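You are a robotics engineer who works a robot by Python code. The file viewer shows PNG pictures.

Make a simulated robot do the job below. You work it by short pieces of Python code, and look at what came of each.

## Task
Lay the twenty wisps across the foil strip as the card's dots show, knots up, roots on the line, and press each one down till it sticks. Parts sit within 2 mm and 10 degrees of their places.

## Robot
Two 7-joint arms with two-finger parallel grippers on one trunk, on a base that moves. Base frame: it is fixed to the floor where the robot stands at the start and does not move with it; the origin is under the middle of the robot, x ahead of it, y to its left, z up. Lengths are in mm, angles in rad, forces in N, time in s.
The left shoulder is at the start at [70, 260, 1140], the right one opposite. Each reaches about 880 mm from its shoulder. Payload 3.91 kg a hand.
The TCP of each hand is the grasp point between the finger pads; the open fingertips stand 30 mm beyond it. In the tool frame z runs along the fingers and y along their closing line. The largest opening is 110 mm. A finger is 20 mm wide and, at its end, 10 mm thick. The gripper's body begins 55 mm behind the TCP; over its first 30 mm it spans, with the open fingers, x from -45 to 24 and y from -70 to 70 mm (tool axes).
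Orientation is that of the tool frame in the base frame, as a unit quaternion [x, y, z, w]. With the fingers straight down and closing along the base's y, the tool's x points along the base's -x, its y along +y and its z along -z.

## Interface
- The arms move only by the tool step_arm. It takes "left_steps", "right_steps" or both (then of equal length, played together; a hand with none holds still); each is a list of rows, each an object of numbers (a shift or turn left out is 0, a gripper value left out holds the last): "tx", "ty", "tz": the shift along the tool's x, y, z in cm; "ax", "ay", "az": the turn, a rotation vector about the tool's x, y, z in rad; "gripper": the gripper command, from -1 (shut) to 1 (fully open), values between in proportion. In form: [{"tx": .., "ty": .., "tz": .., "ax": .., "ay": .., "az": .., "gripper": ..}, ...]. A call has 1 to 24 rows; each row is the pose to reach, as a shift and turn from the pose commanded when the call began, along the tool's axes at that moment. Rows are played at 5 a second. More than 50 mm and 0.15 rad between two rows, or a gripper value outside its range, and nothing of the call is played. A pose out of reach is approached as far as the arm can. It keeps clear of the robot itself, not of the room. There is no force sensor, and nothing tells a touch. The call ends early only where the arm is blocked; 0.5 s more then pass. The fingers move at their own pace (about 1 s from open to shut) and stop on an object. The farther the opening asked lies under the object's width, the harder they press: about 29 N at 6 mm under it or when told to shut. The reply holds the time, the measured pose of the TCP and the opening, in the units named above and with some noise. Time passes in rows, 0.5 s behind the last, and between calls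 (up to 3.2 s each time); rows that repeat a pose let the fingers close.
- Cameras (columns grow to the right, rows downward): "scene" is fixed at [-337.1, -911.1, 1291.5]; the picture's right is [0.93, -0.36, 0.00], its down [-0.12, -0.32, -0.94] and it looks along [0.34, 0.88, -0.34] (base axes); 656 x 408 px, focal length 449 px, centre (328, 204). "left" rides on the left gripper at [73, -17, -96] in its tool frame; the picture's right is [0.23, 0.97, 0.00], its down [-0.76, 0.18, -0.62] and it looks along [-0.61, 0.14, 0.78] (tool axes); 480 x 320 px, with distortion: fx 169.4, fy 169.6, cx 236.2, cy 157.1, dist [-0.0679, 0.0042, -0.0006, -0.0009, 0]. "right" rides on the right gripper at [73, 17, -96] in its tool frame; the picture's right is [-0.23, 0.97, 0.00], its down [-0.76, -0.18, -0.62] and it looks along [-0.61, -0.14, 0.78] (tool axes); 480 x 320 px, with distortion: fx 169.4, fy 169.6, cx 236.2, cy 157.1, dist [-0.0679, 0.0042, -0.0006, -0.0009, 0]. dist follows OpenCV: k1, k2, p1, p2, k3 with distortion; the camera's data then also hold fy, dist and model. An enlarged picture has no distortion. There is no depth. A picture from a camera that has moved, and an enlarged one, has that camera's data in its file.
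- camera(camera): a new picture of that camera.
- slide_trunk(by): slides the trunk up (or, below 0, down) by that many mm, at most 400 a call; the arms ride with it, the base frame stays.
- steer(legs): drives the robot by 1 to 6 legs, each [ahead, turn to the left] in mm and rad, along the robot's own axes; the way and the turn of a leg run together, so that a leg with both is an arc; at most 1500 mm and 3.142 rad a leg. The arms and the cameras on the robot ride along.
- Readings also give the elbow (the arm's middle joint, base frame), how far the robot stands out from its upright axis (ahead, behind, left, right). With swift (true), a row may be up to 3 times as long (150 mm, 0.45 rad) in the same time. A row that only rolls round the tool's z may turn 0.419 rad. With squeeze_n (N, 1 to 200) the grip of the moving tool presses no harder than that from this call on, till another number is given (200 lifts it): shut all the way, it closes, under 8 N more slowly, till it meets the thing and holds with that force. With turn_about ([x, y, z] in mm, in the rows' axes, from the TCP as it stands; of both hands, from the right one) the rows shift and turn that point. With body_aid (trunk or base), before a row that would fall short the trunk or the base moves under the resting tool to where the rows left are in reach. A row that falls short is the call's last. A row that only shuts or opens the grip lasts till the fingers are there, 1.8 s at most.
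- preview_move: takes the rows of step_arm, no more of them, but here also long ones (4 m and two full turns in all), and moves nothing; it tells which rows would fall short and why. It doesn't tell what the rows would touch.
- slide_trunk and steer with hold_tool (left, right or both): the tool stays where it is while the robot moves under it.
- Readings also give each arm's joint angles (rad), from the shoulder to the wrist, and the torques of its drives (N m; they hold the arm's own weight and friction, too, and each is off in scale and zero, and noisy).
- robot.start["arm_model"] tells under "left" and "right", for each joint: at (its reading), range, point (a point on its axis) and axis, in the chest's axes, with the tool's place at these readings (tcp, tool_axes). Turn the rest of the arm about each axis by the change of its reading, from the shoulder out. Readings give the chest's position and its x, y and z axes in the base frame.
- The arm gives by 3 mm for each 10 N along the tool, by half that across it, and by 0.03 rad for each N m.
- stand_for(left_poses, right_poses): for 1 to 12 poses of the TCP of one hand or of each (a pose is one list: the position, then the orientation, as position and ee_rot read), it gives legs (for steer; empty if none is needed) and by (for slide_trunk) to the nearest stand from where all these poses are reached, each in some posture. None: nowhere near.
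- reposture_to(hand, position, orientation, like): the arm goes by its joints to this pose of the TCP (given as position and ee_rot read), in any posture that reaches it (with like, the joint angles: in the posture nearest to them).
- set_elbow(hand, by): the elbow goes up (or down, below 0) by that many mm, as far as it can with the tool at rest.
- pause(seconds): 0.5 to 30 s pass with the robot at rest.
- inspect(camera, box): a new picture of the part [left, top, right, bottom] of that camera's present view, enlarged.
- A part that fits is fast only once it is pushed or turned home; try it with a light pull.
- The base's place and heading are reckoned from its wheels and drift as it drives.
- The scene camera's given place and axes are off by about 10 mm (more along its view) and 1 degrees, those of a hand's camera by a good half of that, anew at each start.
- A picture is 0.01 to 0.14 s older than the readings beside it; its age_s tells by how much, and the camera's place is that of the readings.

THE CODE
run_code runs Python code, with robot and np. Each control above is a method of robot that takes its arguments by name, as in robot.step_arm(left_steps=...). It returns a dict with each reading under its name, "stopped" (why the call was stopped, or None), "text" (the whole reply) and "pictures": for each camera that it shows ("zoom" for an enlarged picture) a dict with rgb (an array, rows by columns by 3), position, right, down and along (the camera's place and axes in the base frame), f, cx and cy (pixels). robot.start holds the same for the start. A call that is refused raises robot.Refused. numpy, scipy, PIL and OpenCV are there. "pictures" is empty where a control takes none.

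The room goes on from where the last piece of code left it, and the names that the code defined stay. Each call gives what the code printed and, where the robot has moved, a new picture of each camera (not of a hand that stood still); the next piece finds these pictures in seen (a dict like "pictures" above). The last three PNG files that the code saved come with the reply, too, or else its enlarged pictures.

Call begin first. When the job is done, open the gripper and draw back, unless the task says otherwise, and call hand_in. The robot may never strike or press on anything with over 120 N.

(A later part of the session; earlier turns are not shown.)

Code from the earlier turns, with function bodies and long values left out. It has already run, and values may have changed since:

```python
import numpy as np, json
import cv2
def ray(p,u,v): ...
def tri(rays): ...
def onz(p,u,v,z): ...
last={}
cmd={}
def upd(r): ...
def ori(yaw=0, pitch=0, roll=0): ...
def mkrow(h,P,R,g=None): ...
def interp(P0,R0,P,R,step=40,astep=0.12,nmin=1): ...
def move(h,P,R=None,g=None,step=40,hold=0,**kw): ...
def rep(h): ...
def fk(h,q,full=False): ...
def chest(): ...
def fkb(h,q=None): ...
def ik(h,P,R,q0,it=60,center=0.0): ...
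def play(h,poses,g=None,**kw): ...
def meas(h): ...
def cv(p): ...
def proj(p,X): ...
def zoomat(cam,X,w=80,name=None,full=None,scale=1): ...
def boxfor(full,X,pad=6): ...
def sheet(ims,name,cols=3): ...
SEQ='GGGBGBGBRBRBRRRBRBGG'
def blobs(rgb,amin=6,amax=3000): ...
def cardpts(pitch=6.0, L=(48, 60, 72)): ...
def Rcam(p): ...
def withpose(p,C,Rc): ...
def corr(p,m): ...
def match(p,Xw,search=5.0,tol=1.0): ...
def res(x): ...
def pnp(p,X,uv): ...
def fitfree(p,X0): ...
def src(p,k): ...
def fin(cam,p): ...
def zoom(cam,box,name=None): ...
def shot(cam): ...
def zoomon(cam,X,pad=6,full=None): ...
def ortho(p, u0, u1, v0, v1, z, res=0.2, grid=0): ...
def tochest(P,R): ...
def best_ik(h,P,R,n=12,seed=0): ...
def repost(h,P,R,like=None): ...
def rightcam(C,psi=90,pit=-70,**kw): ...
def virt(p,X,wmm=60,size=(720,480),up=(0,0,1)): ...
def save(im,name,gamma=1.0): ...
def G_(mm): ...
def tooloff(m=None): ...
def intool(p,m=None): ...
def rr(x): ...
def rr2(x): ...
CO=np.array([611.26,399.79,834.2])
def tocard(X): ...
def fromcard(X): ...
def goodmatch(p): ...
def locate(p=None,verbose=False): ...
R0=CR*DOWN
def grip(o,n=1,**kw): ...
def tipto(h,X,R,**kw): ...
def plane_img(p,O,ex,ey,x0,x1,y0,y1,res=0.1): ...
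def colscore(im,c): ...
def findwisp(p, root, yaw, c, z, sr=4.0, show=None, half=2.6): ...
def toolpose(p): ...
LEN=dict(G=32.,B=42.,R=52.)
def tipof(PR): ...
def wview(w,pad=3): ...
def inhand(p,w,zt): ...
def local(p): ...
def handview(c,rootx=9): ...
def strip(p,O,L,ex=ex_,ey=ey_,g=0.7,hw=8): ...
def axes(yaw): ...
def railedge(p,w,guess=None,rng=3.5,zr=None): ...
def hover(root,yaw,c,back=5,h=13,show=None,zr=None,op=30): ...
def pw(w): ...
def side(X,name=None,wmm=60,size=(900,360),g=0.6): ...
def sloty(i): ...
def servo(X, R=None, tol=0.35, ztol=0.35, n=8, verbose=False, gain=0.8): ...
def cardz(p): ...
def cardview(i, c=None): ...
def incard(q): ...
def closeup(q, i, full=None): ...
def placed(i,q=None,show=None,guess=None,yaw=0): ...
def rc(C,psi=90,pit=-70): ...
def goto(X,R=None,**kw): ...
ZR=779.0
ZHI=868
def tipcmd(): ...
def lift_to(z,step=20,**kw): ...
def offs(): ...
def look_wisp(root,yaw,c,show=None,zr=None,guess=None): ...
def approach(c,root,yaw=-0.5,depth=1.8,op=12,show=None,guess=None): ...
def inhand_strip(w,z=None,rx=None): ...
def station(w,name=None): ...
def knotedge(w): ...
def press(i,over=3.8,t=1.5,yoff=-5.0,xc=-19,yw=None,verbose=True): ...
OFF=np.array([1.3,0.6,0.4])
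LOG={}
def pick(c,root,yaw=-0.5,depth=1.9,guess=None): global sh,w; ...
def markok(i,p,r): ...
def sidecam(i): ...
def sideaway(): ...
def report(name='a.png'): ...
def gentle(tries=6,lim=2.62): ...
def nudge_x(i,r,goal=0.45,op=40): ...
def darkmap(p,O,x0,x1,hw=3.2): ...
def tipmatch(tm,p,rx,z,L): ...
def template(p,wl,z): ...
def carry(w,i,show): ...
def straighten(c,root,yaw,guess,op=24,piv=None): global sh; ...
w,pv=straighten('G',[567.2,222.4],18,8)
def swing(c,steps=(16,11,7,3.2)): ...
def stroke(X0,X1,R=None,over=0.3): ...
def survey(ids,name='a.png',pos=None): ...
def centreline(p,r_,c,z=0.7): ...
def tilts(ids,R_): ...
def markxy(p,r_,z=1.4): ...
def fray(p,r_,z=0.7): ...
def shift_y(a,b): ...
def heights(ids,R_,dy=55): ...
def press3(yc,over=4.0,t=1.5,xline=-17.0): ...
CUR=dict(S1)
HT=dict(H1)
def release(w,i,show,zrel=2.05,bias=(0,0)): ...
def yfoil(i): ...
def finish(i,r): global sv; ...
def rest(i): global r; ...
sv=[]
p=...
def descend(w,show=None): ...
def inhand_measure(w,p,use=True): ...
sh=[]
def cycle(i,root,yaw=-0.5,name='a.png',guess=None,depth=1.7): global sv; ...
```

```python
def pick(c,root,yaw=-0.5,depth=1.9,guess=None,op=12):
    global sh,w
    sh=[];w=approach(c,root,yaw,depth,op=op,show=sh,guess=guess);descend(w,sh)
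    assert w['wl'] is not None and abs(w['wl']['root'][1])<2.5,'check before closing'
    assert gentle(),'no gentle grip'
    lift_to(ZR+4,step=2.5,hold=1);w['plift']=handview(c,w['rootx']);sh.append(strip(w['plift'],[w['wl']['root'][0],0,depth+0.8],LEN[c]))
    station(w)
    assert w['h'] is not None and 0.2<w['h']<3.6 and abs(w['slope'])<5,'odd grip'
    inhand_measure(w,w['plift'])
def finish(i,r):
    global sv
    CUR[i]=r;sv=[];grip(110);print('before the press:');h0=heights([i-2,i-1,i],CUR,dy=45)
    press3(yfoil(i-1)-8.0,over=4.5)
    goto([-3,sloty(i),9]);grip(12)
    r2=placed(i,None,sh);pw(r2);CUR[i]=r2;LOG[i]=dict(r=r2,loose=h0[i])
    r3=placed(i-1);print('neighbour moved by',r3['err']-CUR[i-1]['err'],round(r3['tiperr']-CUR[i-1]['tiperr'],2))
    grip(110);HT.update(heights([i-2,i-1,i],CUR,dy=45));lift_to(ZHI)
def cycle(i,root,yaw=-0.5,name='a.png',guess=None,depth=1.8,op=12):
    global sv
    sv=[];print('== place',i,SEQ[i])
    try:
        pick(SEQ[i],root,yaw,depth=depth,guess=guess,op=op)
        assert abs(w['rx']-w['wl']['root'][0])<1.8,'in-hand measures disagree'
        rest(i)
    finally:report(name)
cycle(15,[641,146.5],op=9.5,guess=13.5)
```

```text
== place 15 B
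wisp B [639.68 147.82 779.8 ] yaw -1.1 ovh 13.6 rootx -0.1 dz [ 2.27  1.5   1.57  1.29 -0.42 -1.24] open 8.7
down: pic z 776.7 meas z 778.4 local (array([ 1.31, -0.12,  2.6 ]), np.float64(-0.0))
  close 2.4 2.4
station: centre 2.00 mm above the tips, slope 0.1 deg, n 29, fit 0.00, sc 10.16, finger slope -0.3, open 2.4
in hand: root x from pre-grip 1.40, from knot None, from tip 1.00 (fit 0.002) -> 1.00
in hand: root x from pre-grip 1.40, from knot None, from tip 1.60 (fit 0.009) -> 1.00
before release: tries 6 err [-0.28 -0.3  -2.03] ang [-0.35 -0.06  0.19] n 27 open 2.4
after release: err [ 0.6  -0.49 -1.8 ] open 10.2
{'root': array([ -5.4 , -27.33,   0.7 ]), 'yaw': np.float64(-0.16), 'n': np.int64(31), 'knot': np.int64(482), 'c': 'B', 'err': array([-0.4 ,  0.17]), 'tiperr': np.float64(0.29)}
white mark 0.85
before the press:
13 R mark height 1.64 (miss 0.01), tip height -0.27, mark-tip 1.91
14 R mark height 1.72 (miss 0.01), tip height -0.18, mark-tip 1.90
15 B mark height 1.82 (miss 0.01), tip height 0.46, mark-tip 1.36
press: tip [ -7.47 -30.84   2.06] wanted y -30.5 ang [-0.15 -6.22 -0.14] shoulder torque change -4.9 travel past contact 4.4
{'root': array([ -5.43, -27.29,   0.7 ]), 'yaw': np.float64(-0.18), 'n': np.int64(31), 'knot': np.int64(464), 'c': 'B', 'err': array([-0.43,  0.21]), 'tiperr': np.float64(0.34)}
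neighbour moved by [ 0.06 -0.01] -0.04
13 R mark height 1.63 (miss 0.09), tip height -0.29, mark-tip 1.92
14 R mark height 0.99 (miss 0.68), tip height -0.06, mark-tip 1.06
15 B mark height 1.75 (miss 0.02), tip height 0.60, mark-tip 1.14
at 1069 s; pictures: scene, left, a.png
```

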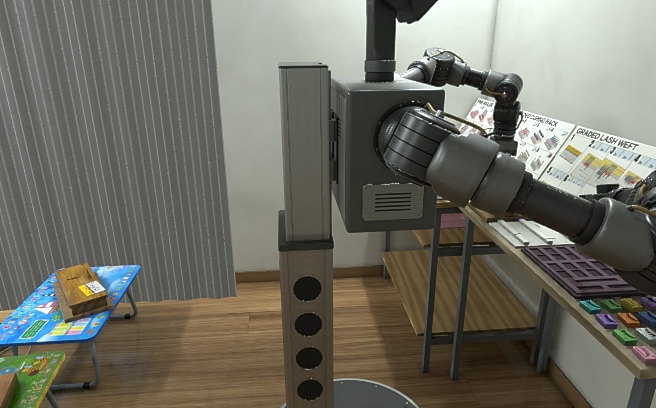

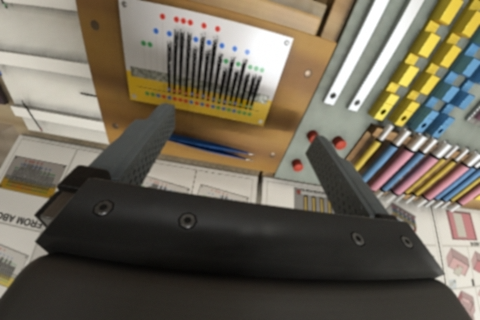

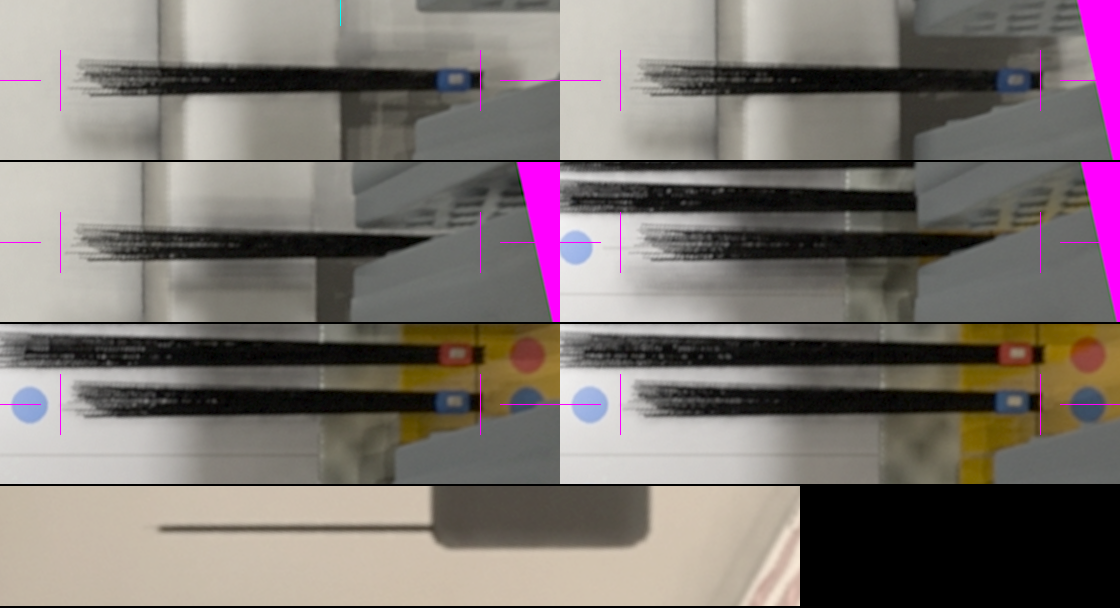

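```python
def heights(ids,R_,dy=55,xt=10):
    res_={}
    for grp in [ids[k:k+4] for k in range(0,len(ids),4)]:
        yc=np.mean([sloty(i) for i in grp]);V=[]
        for d_ in(-dy,dy):
            X=np.array([xt,yc+22+d_,12.])
            if tipcmd()[2]<CO[2]+9:lift_to(CO[2]+12)
            tipto('left',fromcard(X)-OFF,R0,g=G_(110),step=25,hold=3,squeeze_n=200);q=locate();d={}
            for i in grp:
                p=closeup(q,i);d[i]=(markxy(p,R_[i]),fray(p,R_[i]),p['position'],p)
            V.append(d)
        for i in grp:
            A,B=V[0][i],V[1][i];M,e=tri([(a[2],(a[0]-a[2])/np.linalg.norm(a[0]-a[2])) for a in(A,B)])
            y=R_[i]['root'][1];ta,tb=[(y-a[2][1])/(a[2][2]-0.7) for a in(A,B)]
            ht=0.7-shift_y(A[1],B[1])/(ta-tb);res_[i]=(M[2],ht)
            print(i,SEQ[i],'mark height %.2f (miss %.2f), tip height %.2f, mark-tip %.2f'%(M[2],e[0],ht,M[2]-ht))
    return res_
_h=heights
def heights(ids,R_,dy=55,xt=4):return _h(ids,R_,55 if dy==45 else dy,xt)
cycle(16,[722,150.5],yaw=10,guess=20.5)
```

```text
== place 16 R
wisp R [721.58 149.78 779.8 ] yaw 10.9 ovh 19.8 rootx 0.6 dz [ 0.66 -0.6   0.06  0.83 -0.76 -1.06] open 12.2
down: pic z 777.7 meas z 776.7 local (array([ 0.58, -0.68,  2.6 ]), np.float64(-0.2))
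  close 2.5 2.4
station: centre 1.70 mm above the tips, slope 0.4 deg, n 43, fit 0.02, sc 10.11, finger slope -0.6, open 2.6
in hand: root x from pre-grip 0.83, from knot None, from tip 1.53 (fit 0.001) -> 1.53
in hand: root x from pre-grip 0.83, from knot None, from tip 1.63 (fit 0.010) -> 1.53
before release: tries 6 err [ 0.05  0.05 -2.24] ang [-0.21 -0.27  0.16] n 26 open 2.3
after release: err [-0.57  0.16 -1.56] open 10.5
{'root': array([ -4.08, -32.71,   0.7 ]), 'yaw': np.float64(0.14), 'n': np.int64(41), 'knot': np.int64(1003), 'c': 'R', 'err': array([ 0.92, -0.21]), 'tiperr': np.float64(-0.33)}
white mark 0.62
before the press:
14 R mark height 1.74 (miss 0.04), tip height 0.77, mark-tip 0.97
15 B mark height 1.71 (miss 0.00), tip height 0.53, mark-tip 1.17
16 R mark height 1.79 (miss 0.00), tip height 0.69, mark-tip 1.10
press: tip [ -7.38 -35.2    2.1 ] wanted y -35.3 ang [-0.37 -6.11  0.14] shoulder torque change -4.5 travel past contact 4.5
{'root': array([ -4.09, -32.72,   0.7 ]), 'yaw': np.float64(0.15), 'n': np.int64(41), 'knot': np.int64(1020), 'c': 'R', 'err': array([ 0.91, -0.22]), 'tiperr': np.float64(-0.35)}
neighbour moved by [ 0.01 -0.02] -0.04
14 R mark height 1.70 (miss 0.01), tip height 0.73, mark-tip 0.97
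15 B mark height 1.68 (miss 0.01), tip height 0.48, mark-tip 1.20
16 R mark height 1.65 (miss 0.00), tip height -0.03, mark-tip 1.68
at 1117 s; pictures: scene, left, a.png
```

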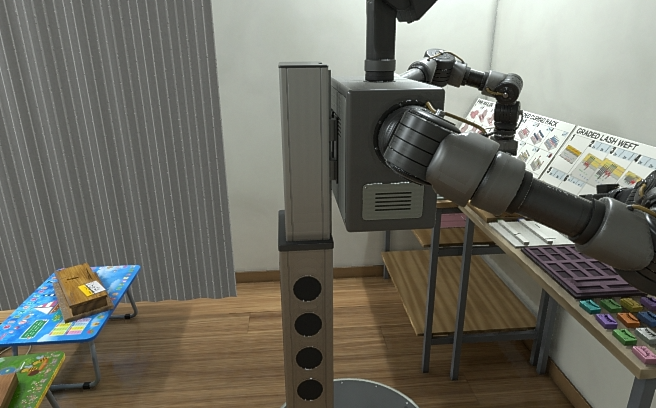

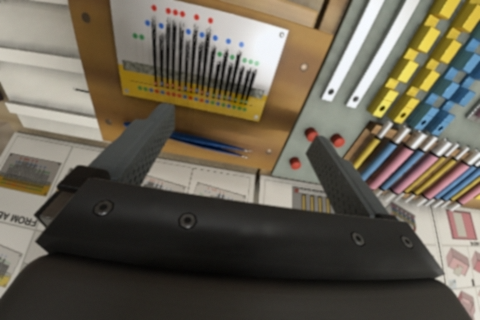

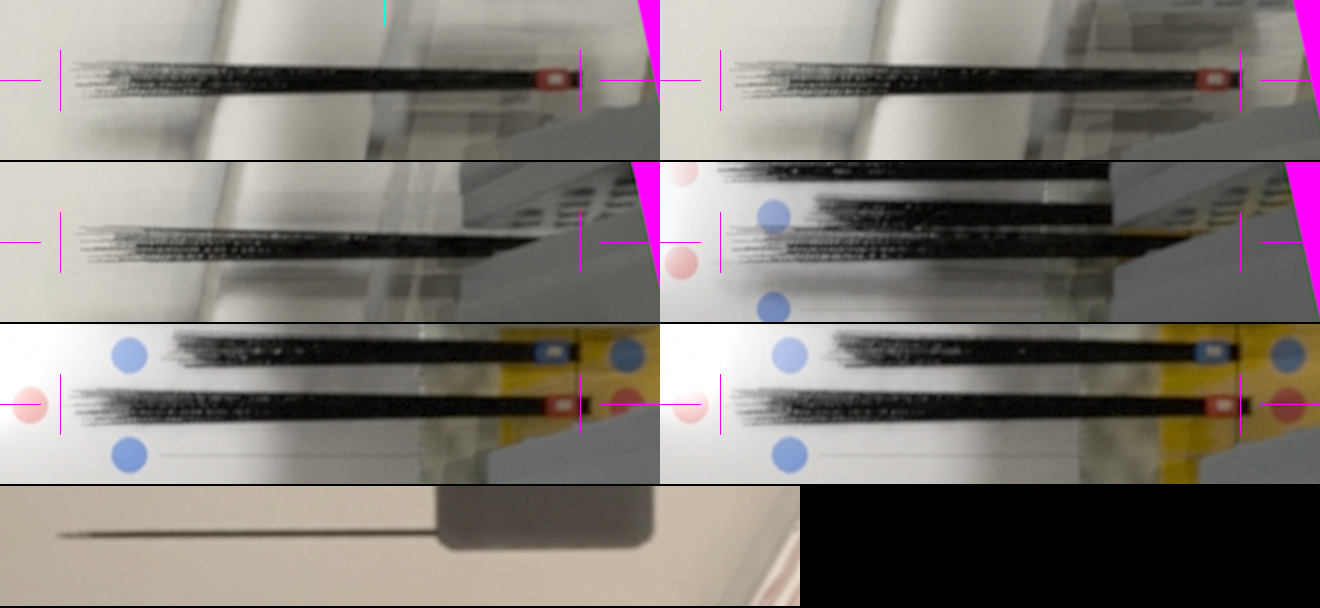

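```python
cycle(17,[641.5,126.8],guess=14.5)
wB=w
w,pv=straighten('G',[564.5,176.4],25,5.5,op=28)
p=zoom('left',[205,85,305,152]);save(cv2.resize(p['rgb'],None,fx=2,fy=2),'b.png',0.7)
```

```text
== place 17 B
wisp B [639.11 128.33 779.8 ] yaw -0.4 ovh 14.5 rootx 0.7 dz [-0.45 -0.3   0.48  0.13  0.46  0.36] open 11.8
down: pic z 776.4 meas z 777.4 local (array([1.6 , 0.64, 2.6 ]), np.float64(0.1))
  close 0.0 2.4
NO WISP SEEN
Traceback (most recent call last):
  File "code91", line 1, in <module>
    cycle(17,[641.5,126.8],guess=14.5)
    ~~~~~^^^^^^^^^^^^^^^^^^^^^^^^^^^^^
  File "code89", line 22, in cycle
    pick(SEQ[i],root,yaw,depth=depth,guess=guess,op=op)
    ~~~~^^^^^^^^^^^^^^^^^^^^^^^^^^^^^^^^^^^^^^^^^^^^^^^
  File "code89", line 8, in pick
    assert w['h'] is not None and 0.2<w['h']<3.6 and abs(w['slope'])<5,'odd grip'
           ^^^^^^^^^^^^^^^^^^^^^^^^^^^^^^^^^^^^^^^^^^^^^^^^^^^^^^^^^^^
AssertionError: odd grip
at 1130 s; pictures: scene, left, a.png
```

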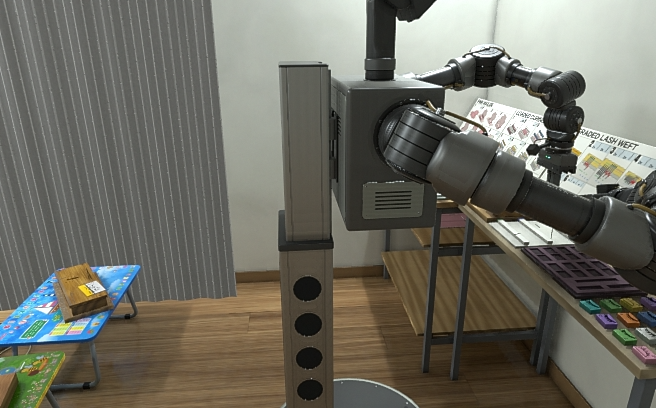

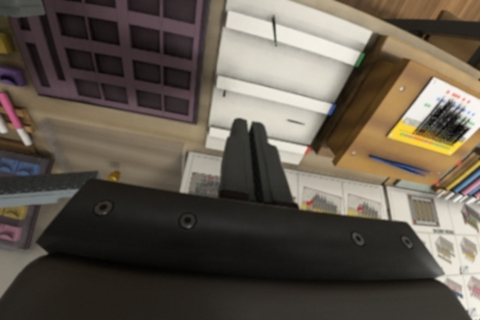

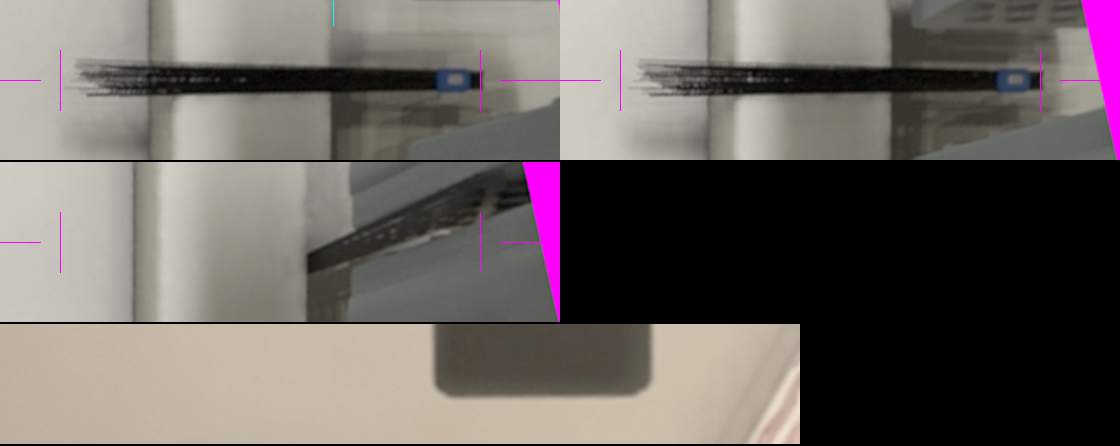

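```python
Xb=np.array([632,127,782.])
side(Xb,'a.png',80,(1000,600))
p=zoomat('left',Xb,80,'b.png',scale=2)
p=zoom('scene',[505,195,615,263],'c.png')
```

```text
at 1130 s; pictures: a.png, b.png, c.png
```

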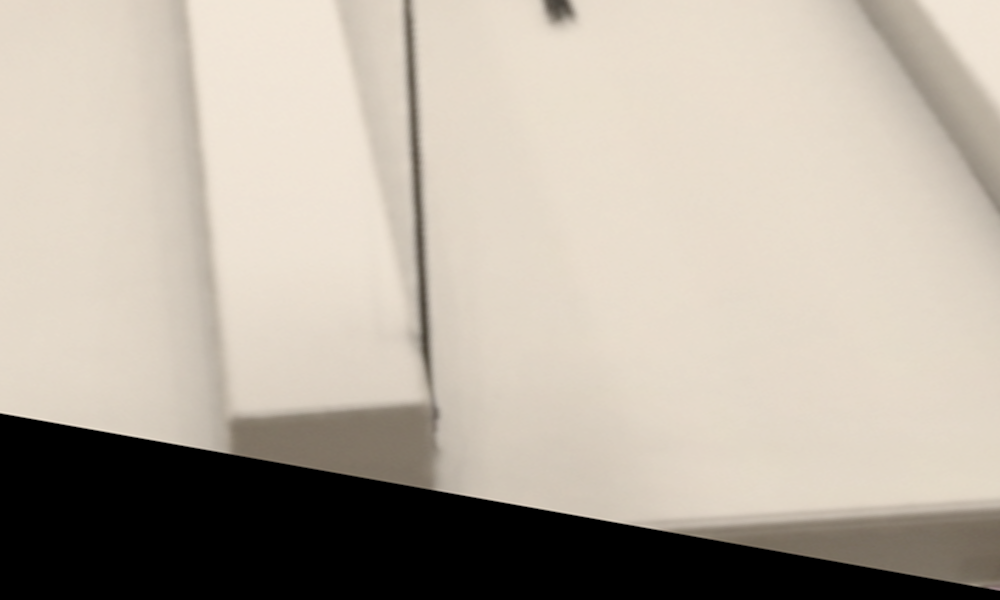

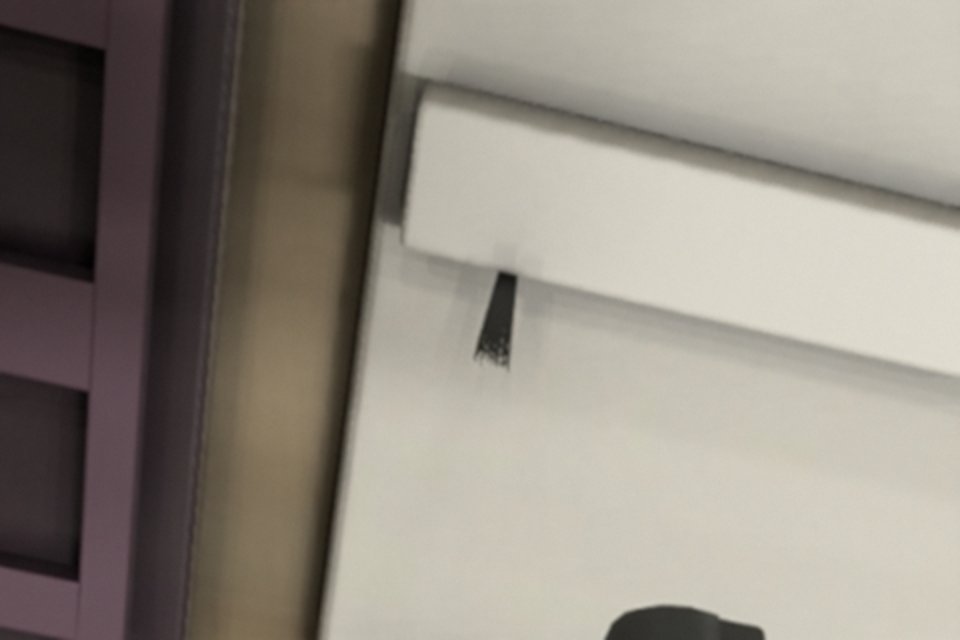

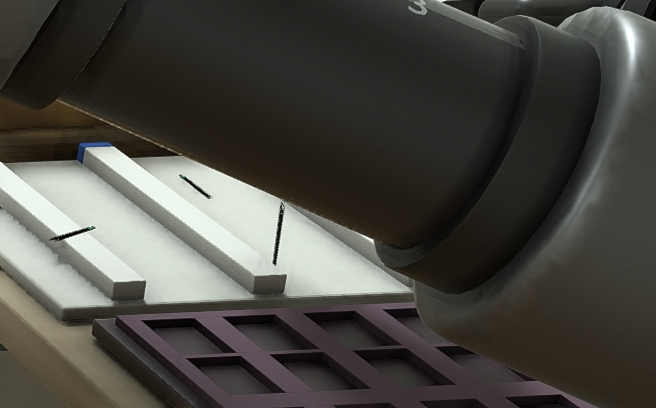

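```python
q0=last['left_joint angles']
for X,pt in(([628,127,803],15),([628,127,803],25),([628,127,850],25),([628,127,803],35),([600,200,860],-20),([538,240,830],-62),([538,240,783],-52),([538,240,783],-62),([538,240,783],-72)):
    R=ori(0,pt);Pc,Rc=tochest(np.array(X)-R.apply([0,0,30]),R);q,e,m=ik('left',Pc,Rc,q0,center=0.2);print(X,pt,q,round(e,3),'%.2f(j%d)'%(m.min(),m.argmin()+1))
def trow(X,R):return mkrow('left',np.array(X,float)-R.apply([0,0.2,30]),R)
print(robot.preview_move(left_steps=[trow([628,127,860],ori(0,25)),trow([628,127,803],ori(0,25)),trow([628,127,860],ori(0,25)),trow([600,200,860],ori(0,-20)),trow([538,240,840],ori(0,-62)),trow([538,240,783],ori(0,-62))])['text'])
pv_=[]
for X in([640,170,850],[640,110,850],[590,150,850]):
    tipto('left',X,ori(0),g=G_(100),hold=3,squeeze_n=200)
    pv_.append(zoomat('left',[628,127,792],80))
sheet(pv_,'a.png',2)
```

```text
[628, 127, 803] 15 [ 1.72  0.01 -2.25  1.03 -1.19  0.69  2.58] 0.0 0.28(j5)
[628, 127, 803] 25 [ 1.68 -0.19 -2.67  0.74 -1.07  1.21  2.5 ] 0.0 -0.10(j3)
[628, 127, 850] 25 [ 1.78 -0.18 -2.66  0.81 -1.1   1.25  2.49] 0.0 -0.09(j3)
[628, 127, 803] 35 [ 1.62 -0.22 -2.98  0.64 -0.44  1.58  2.97] 0.0 -0.42(j3)
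[600, 200, 860] -20 [ 1.8   0.5  -1.91  1.99 -1.24 -0.26  3.03] 0.0 -0.03(j7)
[538, 240, 830] -62 [ 1.63  0.55 -2.49  2.43 -0.4  -1.68  2.7 ] 0.0 0.08(j3)
[538, 240, 783] -52 [ 1.78 -0.07 -3.3   2.35  0.68 -1.45  2.61] 0.0 -0.73(j3)
[538, 240, 783] -62 [ 1.46  0.53 -2.38  2.32 -0.72 -1.71  2.95] 0.0 0.05(j7)
[538, 240, 783] -72 [ 1.41  0.44 -2.49  2.25 -0.73 -1.94  3.1 ] 0.0 -0.10(j7)
left hand would fall short: row 1, 2, 3, 5, 6 (row 1: joint 3 at its end (1 is at the shoulder); short by 3.0 mm and 0.035 rad; another posture of the arm reaches the last pose; with body_aid the robot looks for a place from which the rows are in reach)
at 1134 s; pictures: scene, left, a.png
```

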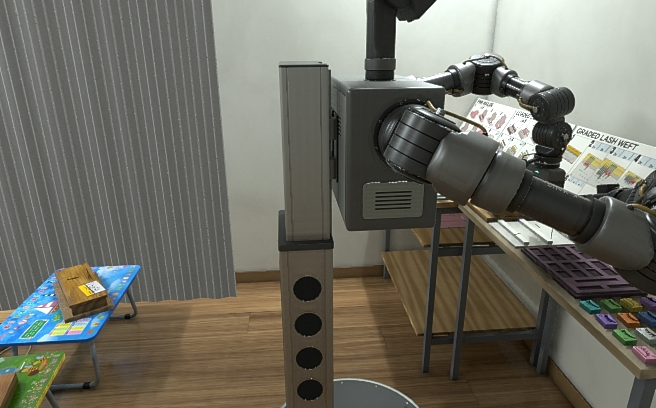

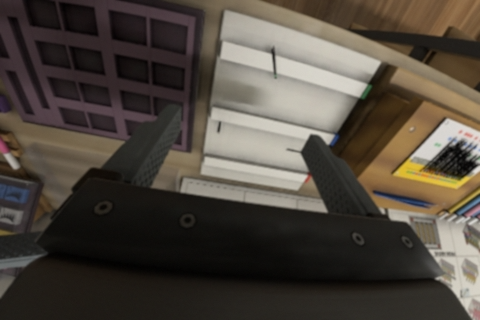

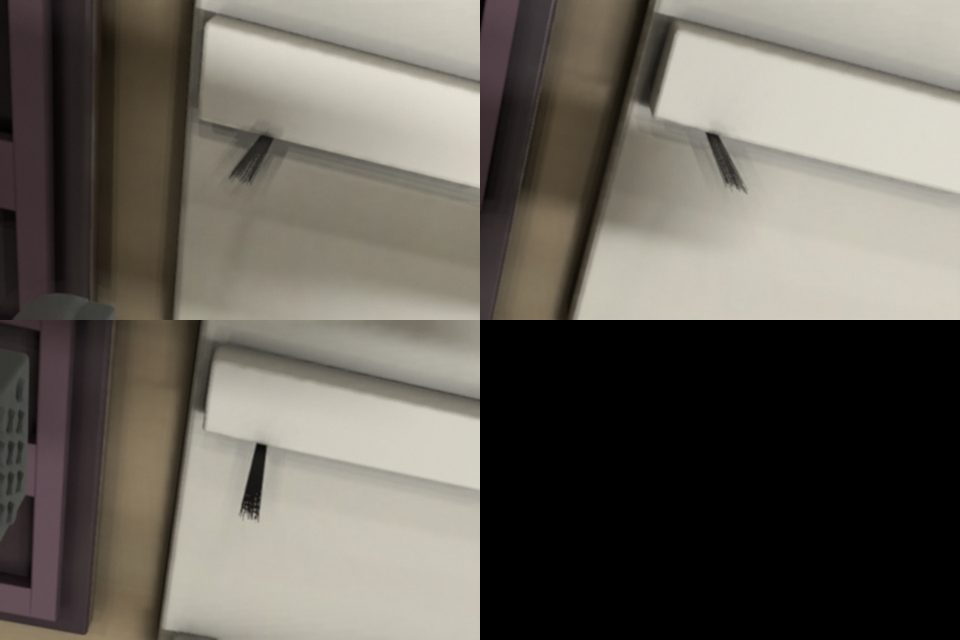

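```python
Tp,e=tri([ray(pv_[0],241,182),ray(pv_[1],255,190),ray(pv_[2],250,199)]);print('tip',Tp,e)
print('edge',tri([ray(pv_[0],269,137),ray(pv_[1],233,133),ray(pv_[2],261,124)]),[onz(p,u,v,ZR) for p,(u,v) in zip(pv_,[(269,137),(233,133),(261,124)])])
print(robot.preview_move(left_steps=[trow([628,127,850],ori(0,15)),trow([628,127,803],ori(0,15)),trow([628,127,850],ori(0,15)),trow([620,230,850],ori(0,0)),trow([610,230,840],ori(0,-45)),trow([605,230,779],ori(0,-45)),trow([605,230,779],ori(0,-50))])['text'])
rightcam([615,-75,835],hold=2)
v=side([628,127,795],'a.png',70,(900,700))
```

```text
tip [627.22 128.92 805.95] [0.62, 0.58, 0.97]
edge (array([627.44, 128.89, 774.55]), [0.44, 0.47, 0.64]) [array([625.87, 129.32, 779.  ]), array([626.34, 127.49, 779.  ]), array([625.63, 129.39, 779.  ])]
left hand would fall short: row 5 (row 5: joint 5, 7 at its end (1 is at the shoulder); short by 6.0 mm and 0.122 rad; another posture of the arm reaches the last pose; with body_aid the robot looks for a place from which the rows are in reach)
at 1135 s; pictures: scene, right, a.png
```

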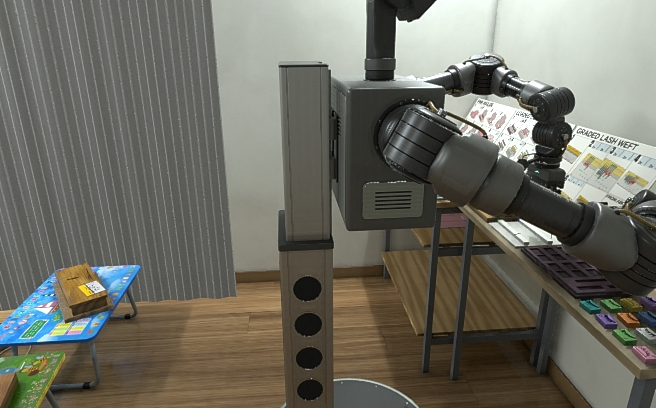

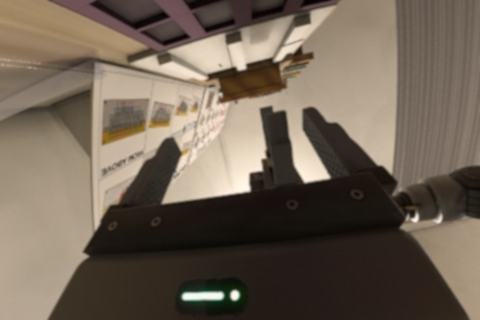

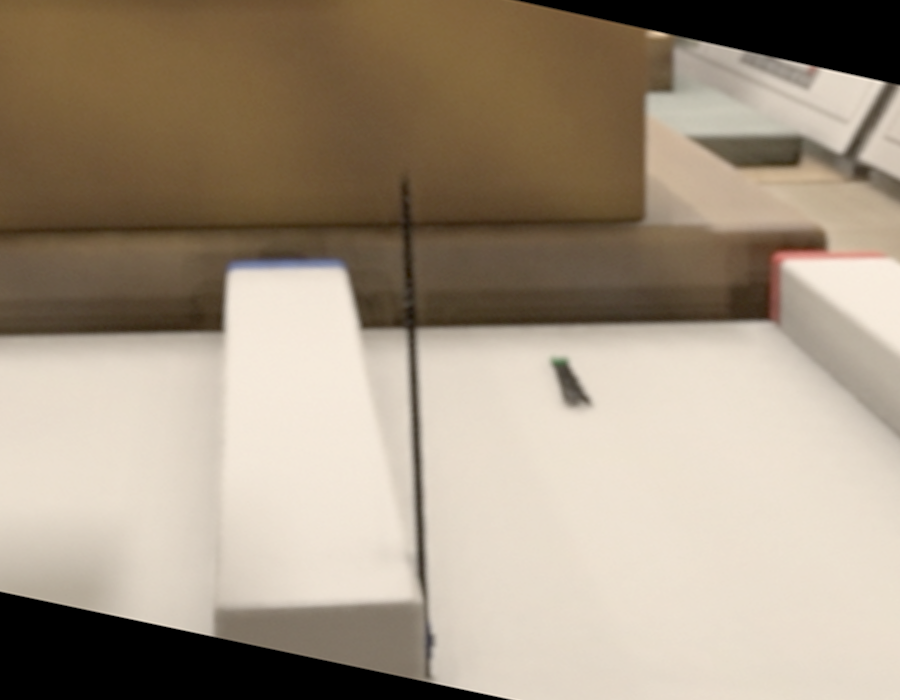

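```python
print(robot.preview_move(left_steps=[trow([628,127,850],ori(0,15)),trow([628,127,803],ori(0,15)),trow([628,127,835],ori(0,15)),trow([660,200,835],ori(0,0)),trow([680,220,825],ori(0,-45)),trow([683,220,779],ori(0,-45))])['text'])
R15=ori(-0.5,15)
tipto('left',[628,128,850],R15,g=G_(14),hold=4)
tipto('left',[628,128,818],R15,step=10,hold=2)
v=side([628,127,808],'a.png',60,(900,600))
p=zoomat('left',[625,128,800],80,'b.png',scale=2)
```

```text
every row is in reach
at 1137 s; pictures: scene, left, a.png, b.png
```

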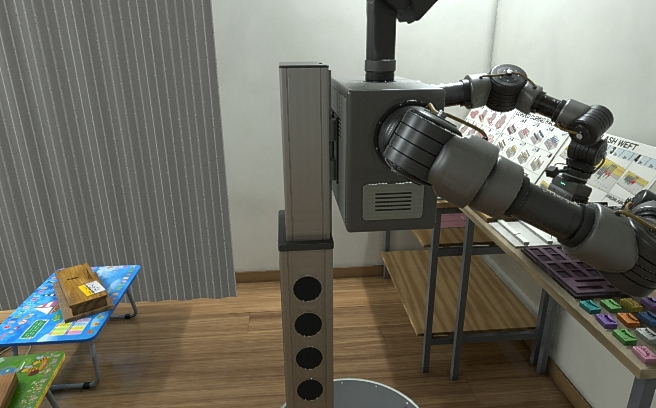

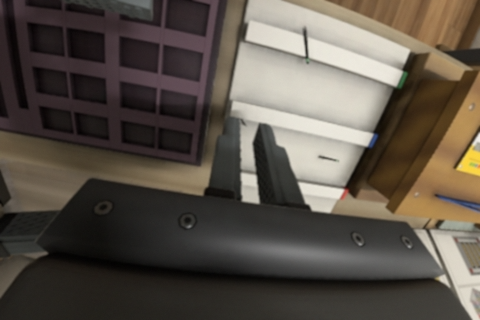

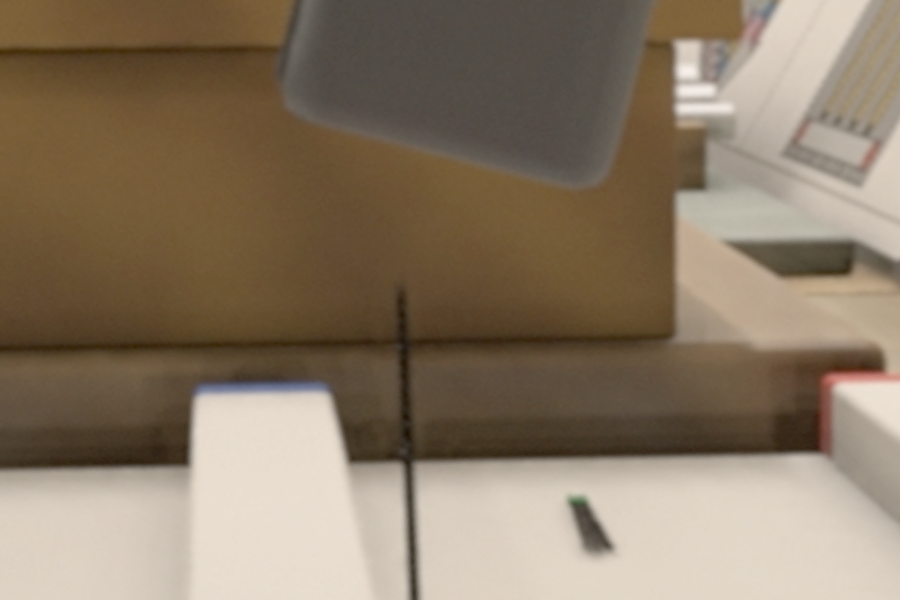

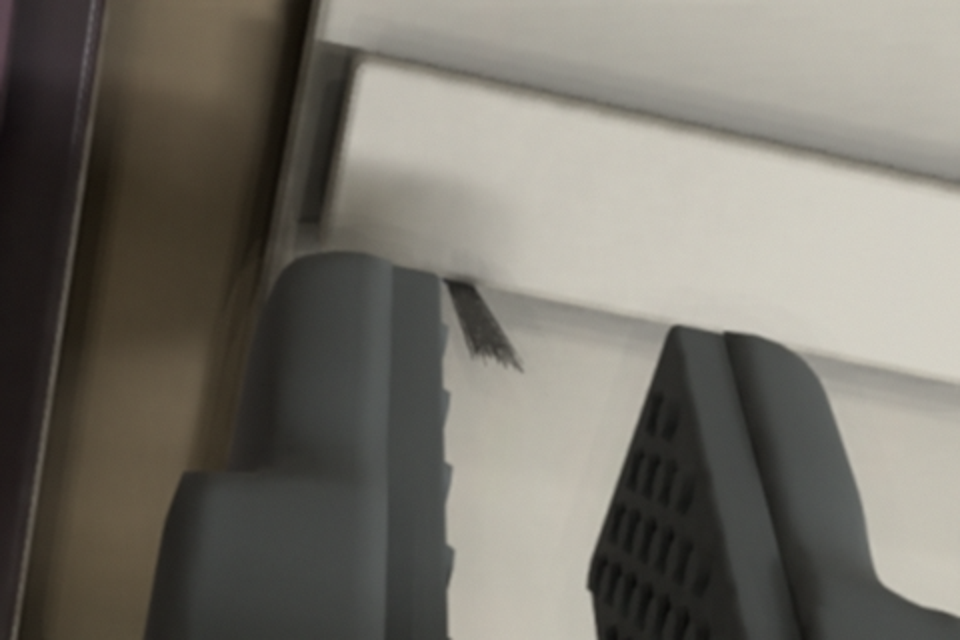

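```python
Ft=tipof(toolpose(p));X=onz(p,494/2,358/2,Ft[2]-10);print('wisp tip - fingertips',X-Ft)
dv=(X-Ft)[1]+0.25
tipto('left',[628.9,128+dv,808],R15,hold=1,step=4)
p=zoomat('left',[625,128,800],80,'b.png',scale=2)
v=side([628,127,803],'a.png',60,(900,600))
```

```text
wisp tip - fingertips [ -2.54  -1.25 -10.  ]
at 1138 s; pictures: scene, left, b.png, a.png
```

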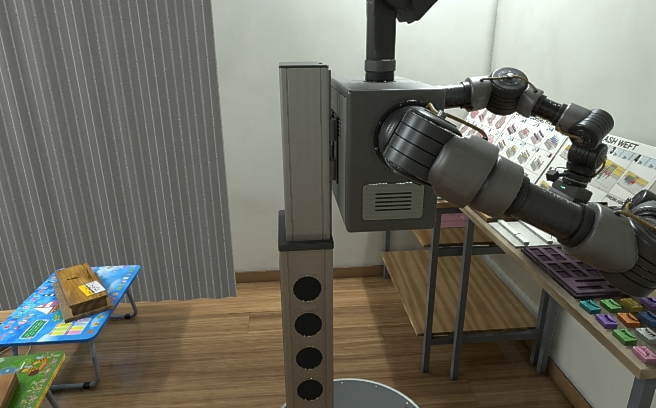

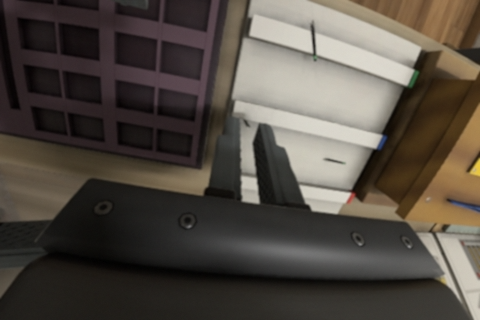

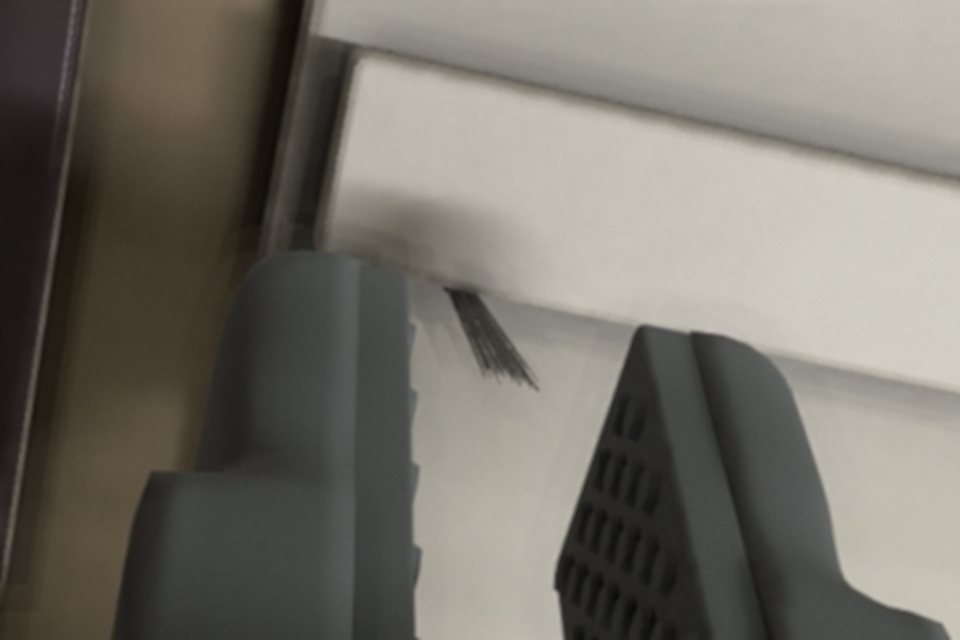

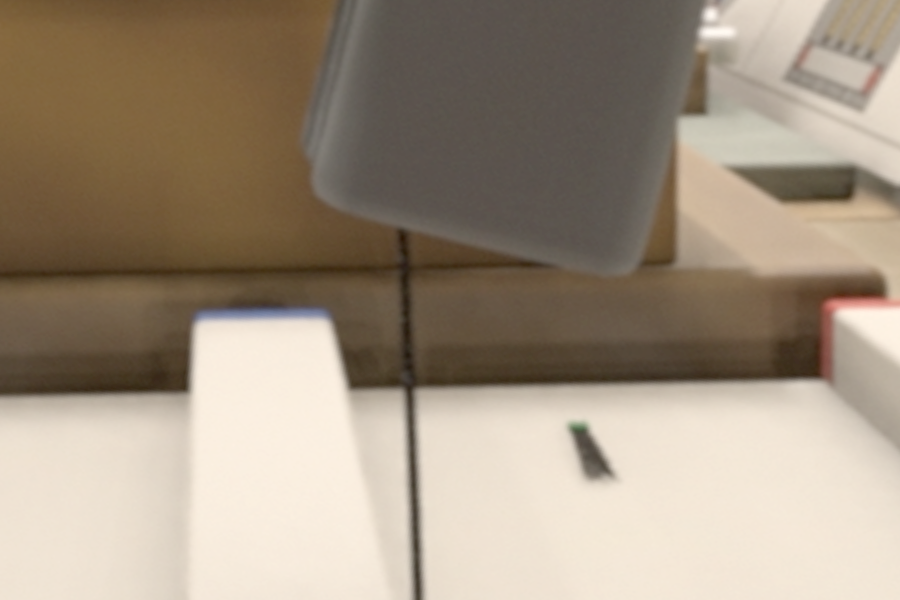

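```python
Ft=tipof(toolpose(p));X=onz(p,508/2,378/2,Ft[2]);print('wisp tip - fingertips',X-Ft)
dv2=(X-Ft)[1]+0.25
tipto('left',[628.3,128+dv+0.7*dv2,801.3],R15,hold=1,step=3)
p=zoomat('left',[625,128,803],80,'b.png',scale=2)
v=side([628,127,800],'a.png',60,(900,600))
```

```text
wisp tip - fingertips [-3.89  0.68  0.  ]
at 1139 s; pictures: scene, left, b.png, a.png
```

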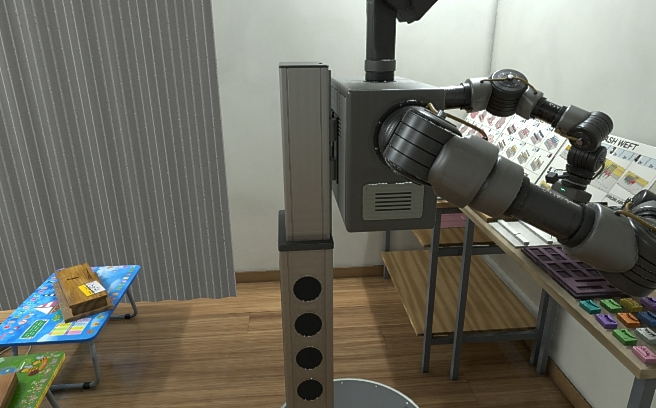

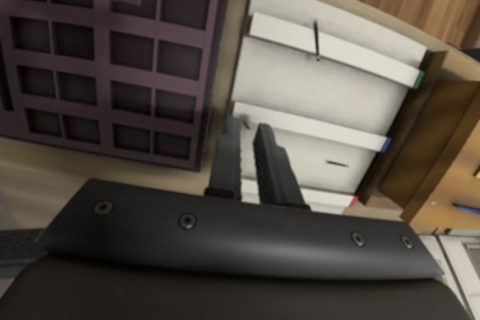

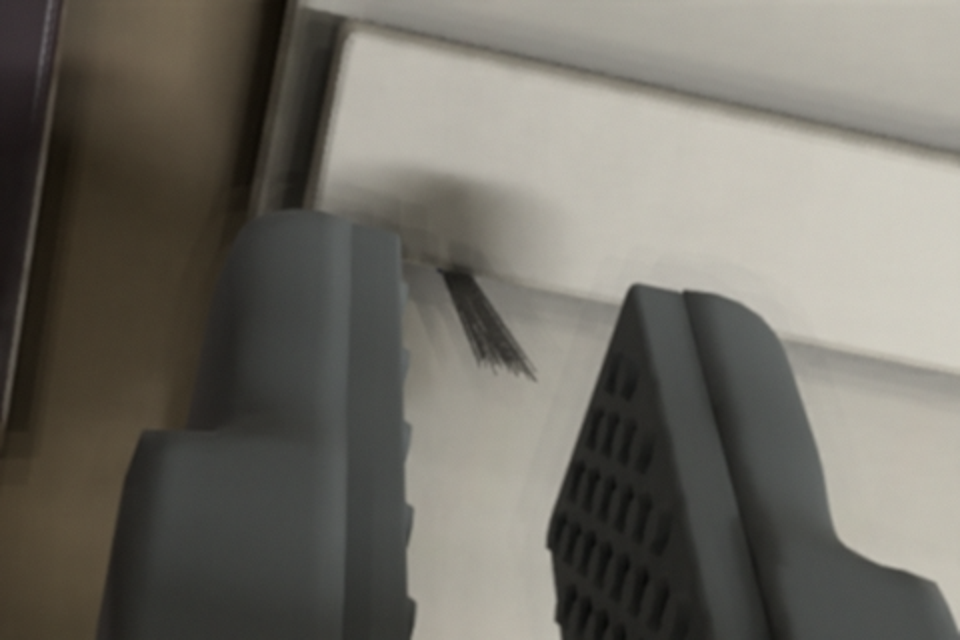

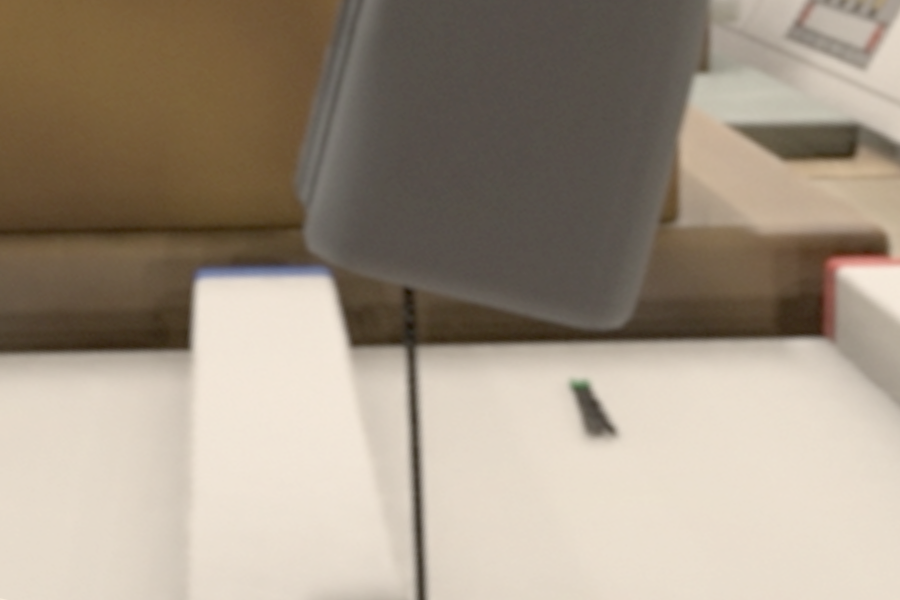

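```python
Ft=tipof(toolpose(p));X=onz(p,503/2,368/2,Ft[2]+6.5);print('wisp tip - fingertips',X-Ft)
assert abs((X-Ft)[1]+0.25)<1.0
grip(2.7,squeeze_n=2);a=last['left_opening'];upd(robot.pause(seconds=1.0));print(a,last['left_opening'])
sv=[side([628,127,792],None,70,(700,600))]
lift_to(tipcmd()[2]+3,step=1.5,hold=1);print(last['left_opening'])
sv.append(side([628,127,792],None,70,(700,600)));sheet(sv,'a.png',2)
p=zoomat('left',[625,128,803],80,'b.png',scale=2)
```

```text
wisp tip - fingertips [-3.44  0.18  6.5 ]
3.4 3.4
3.4
at 1143 s; pictures: scene, left, a.png, b.png
```

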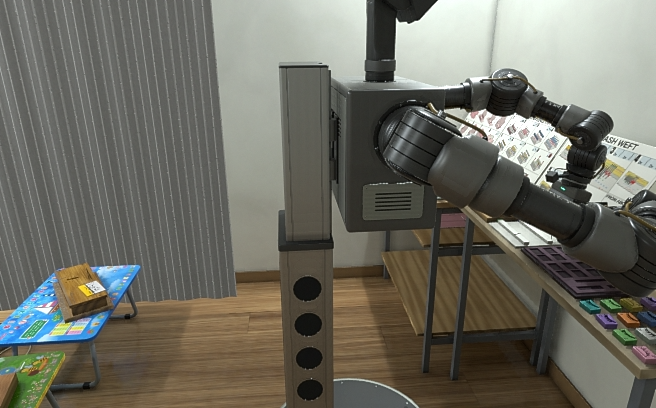

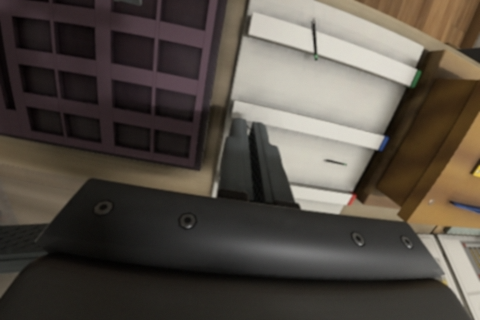

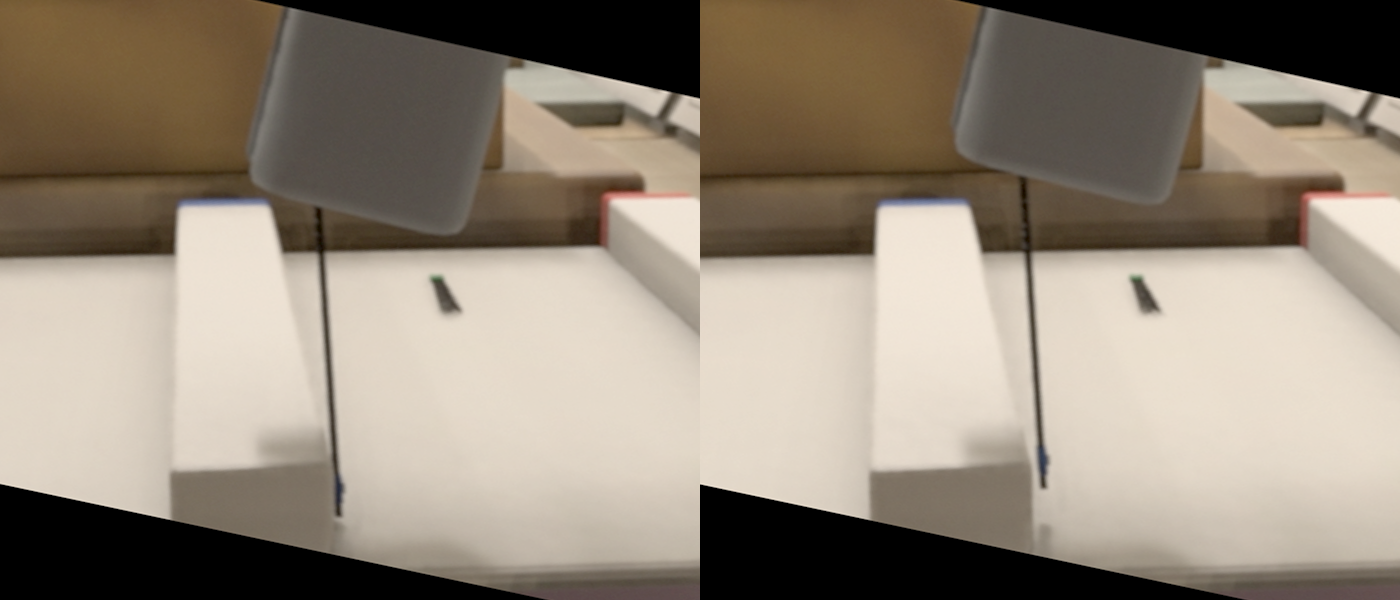

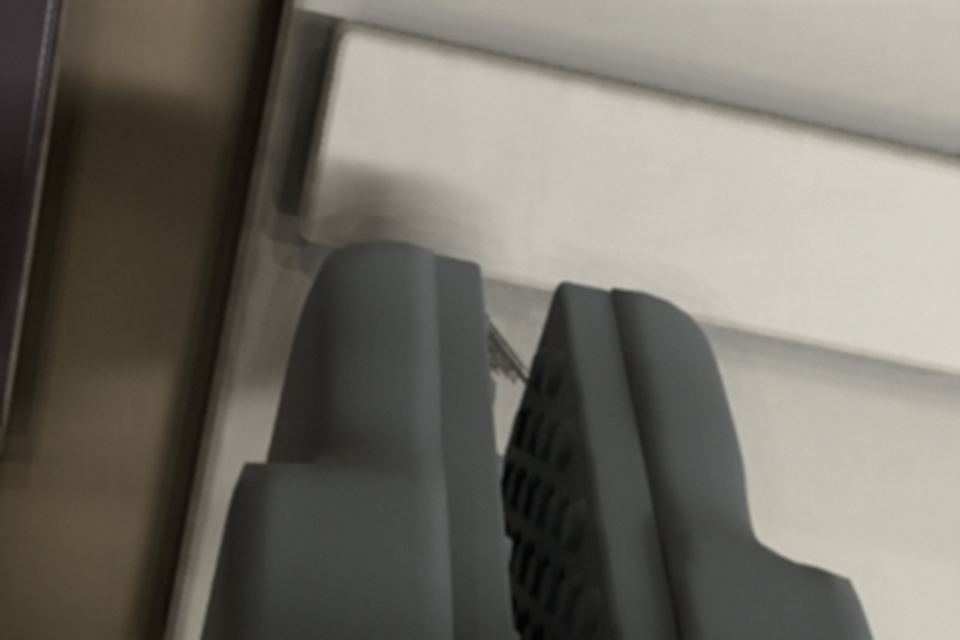

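```python
lift_to(822,step=6)
def slow(X,R,step=10,astep=0.07,**kw):
    P0,Ra=cmd['left'];X0=tipof((P0,Ra));ps=interp(X0,Ra,X,R,step,astep)
    return play('left',[(x-r_.apply([0,0.2,30]),r_) for x,r_ in ps]+[(np.array(X,float)-R.apply([0,0.2,30]),R)]*2,**kw)
slow([660,190,822],ori(-0.5,0))
R45=ori(-0.5,-45)
slow([680,200,815],R45);print(last['left_opening'],last['left_joint angles'])
rightcam([675,-60,822],hold=2)
v=side([695,200,797],'a.png',90,(1000,700))
```

```text
3.4 [1.602, 0.515, -2.005, 1.899, -0.913, -0.864, 2.786]
at 1151 s; pictures: scene, right, left, a.png
```

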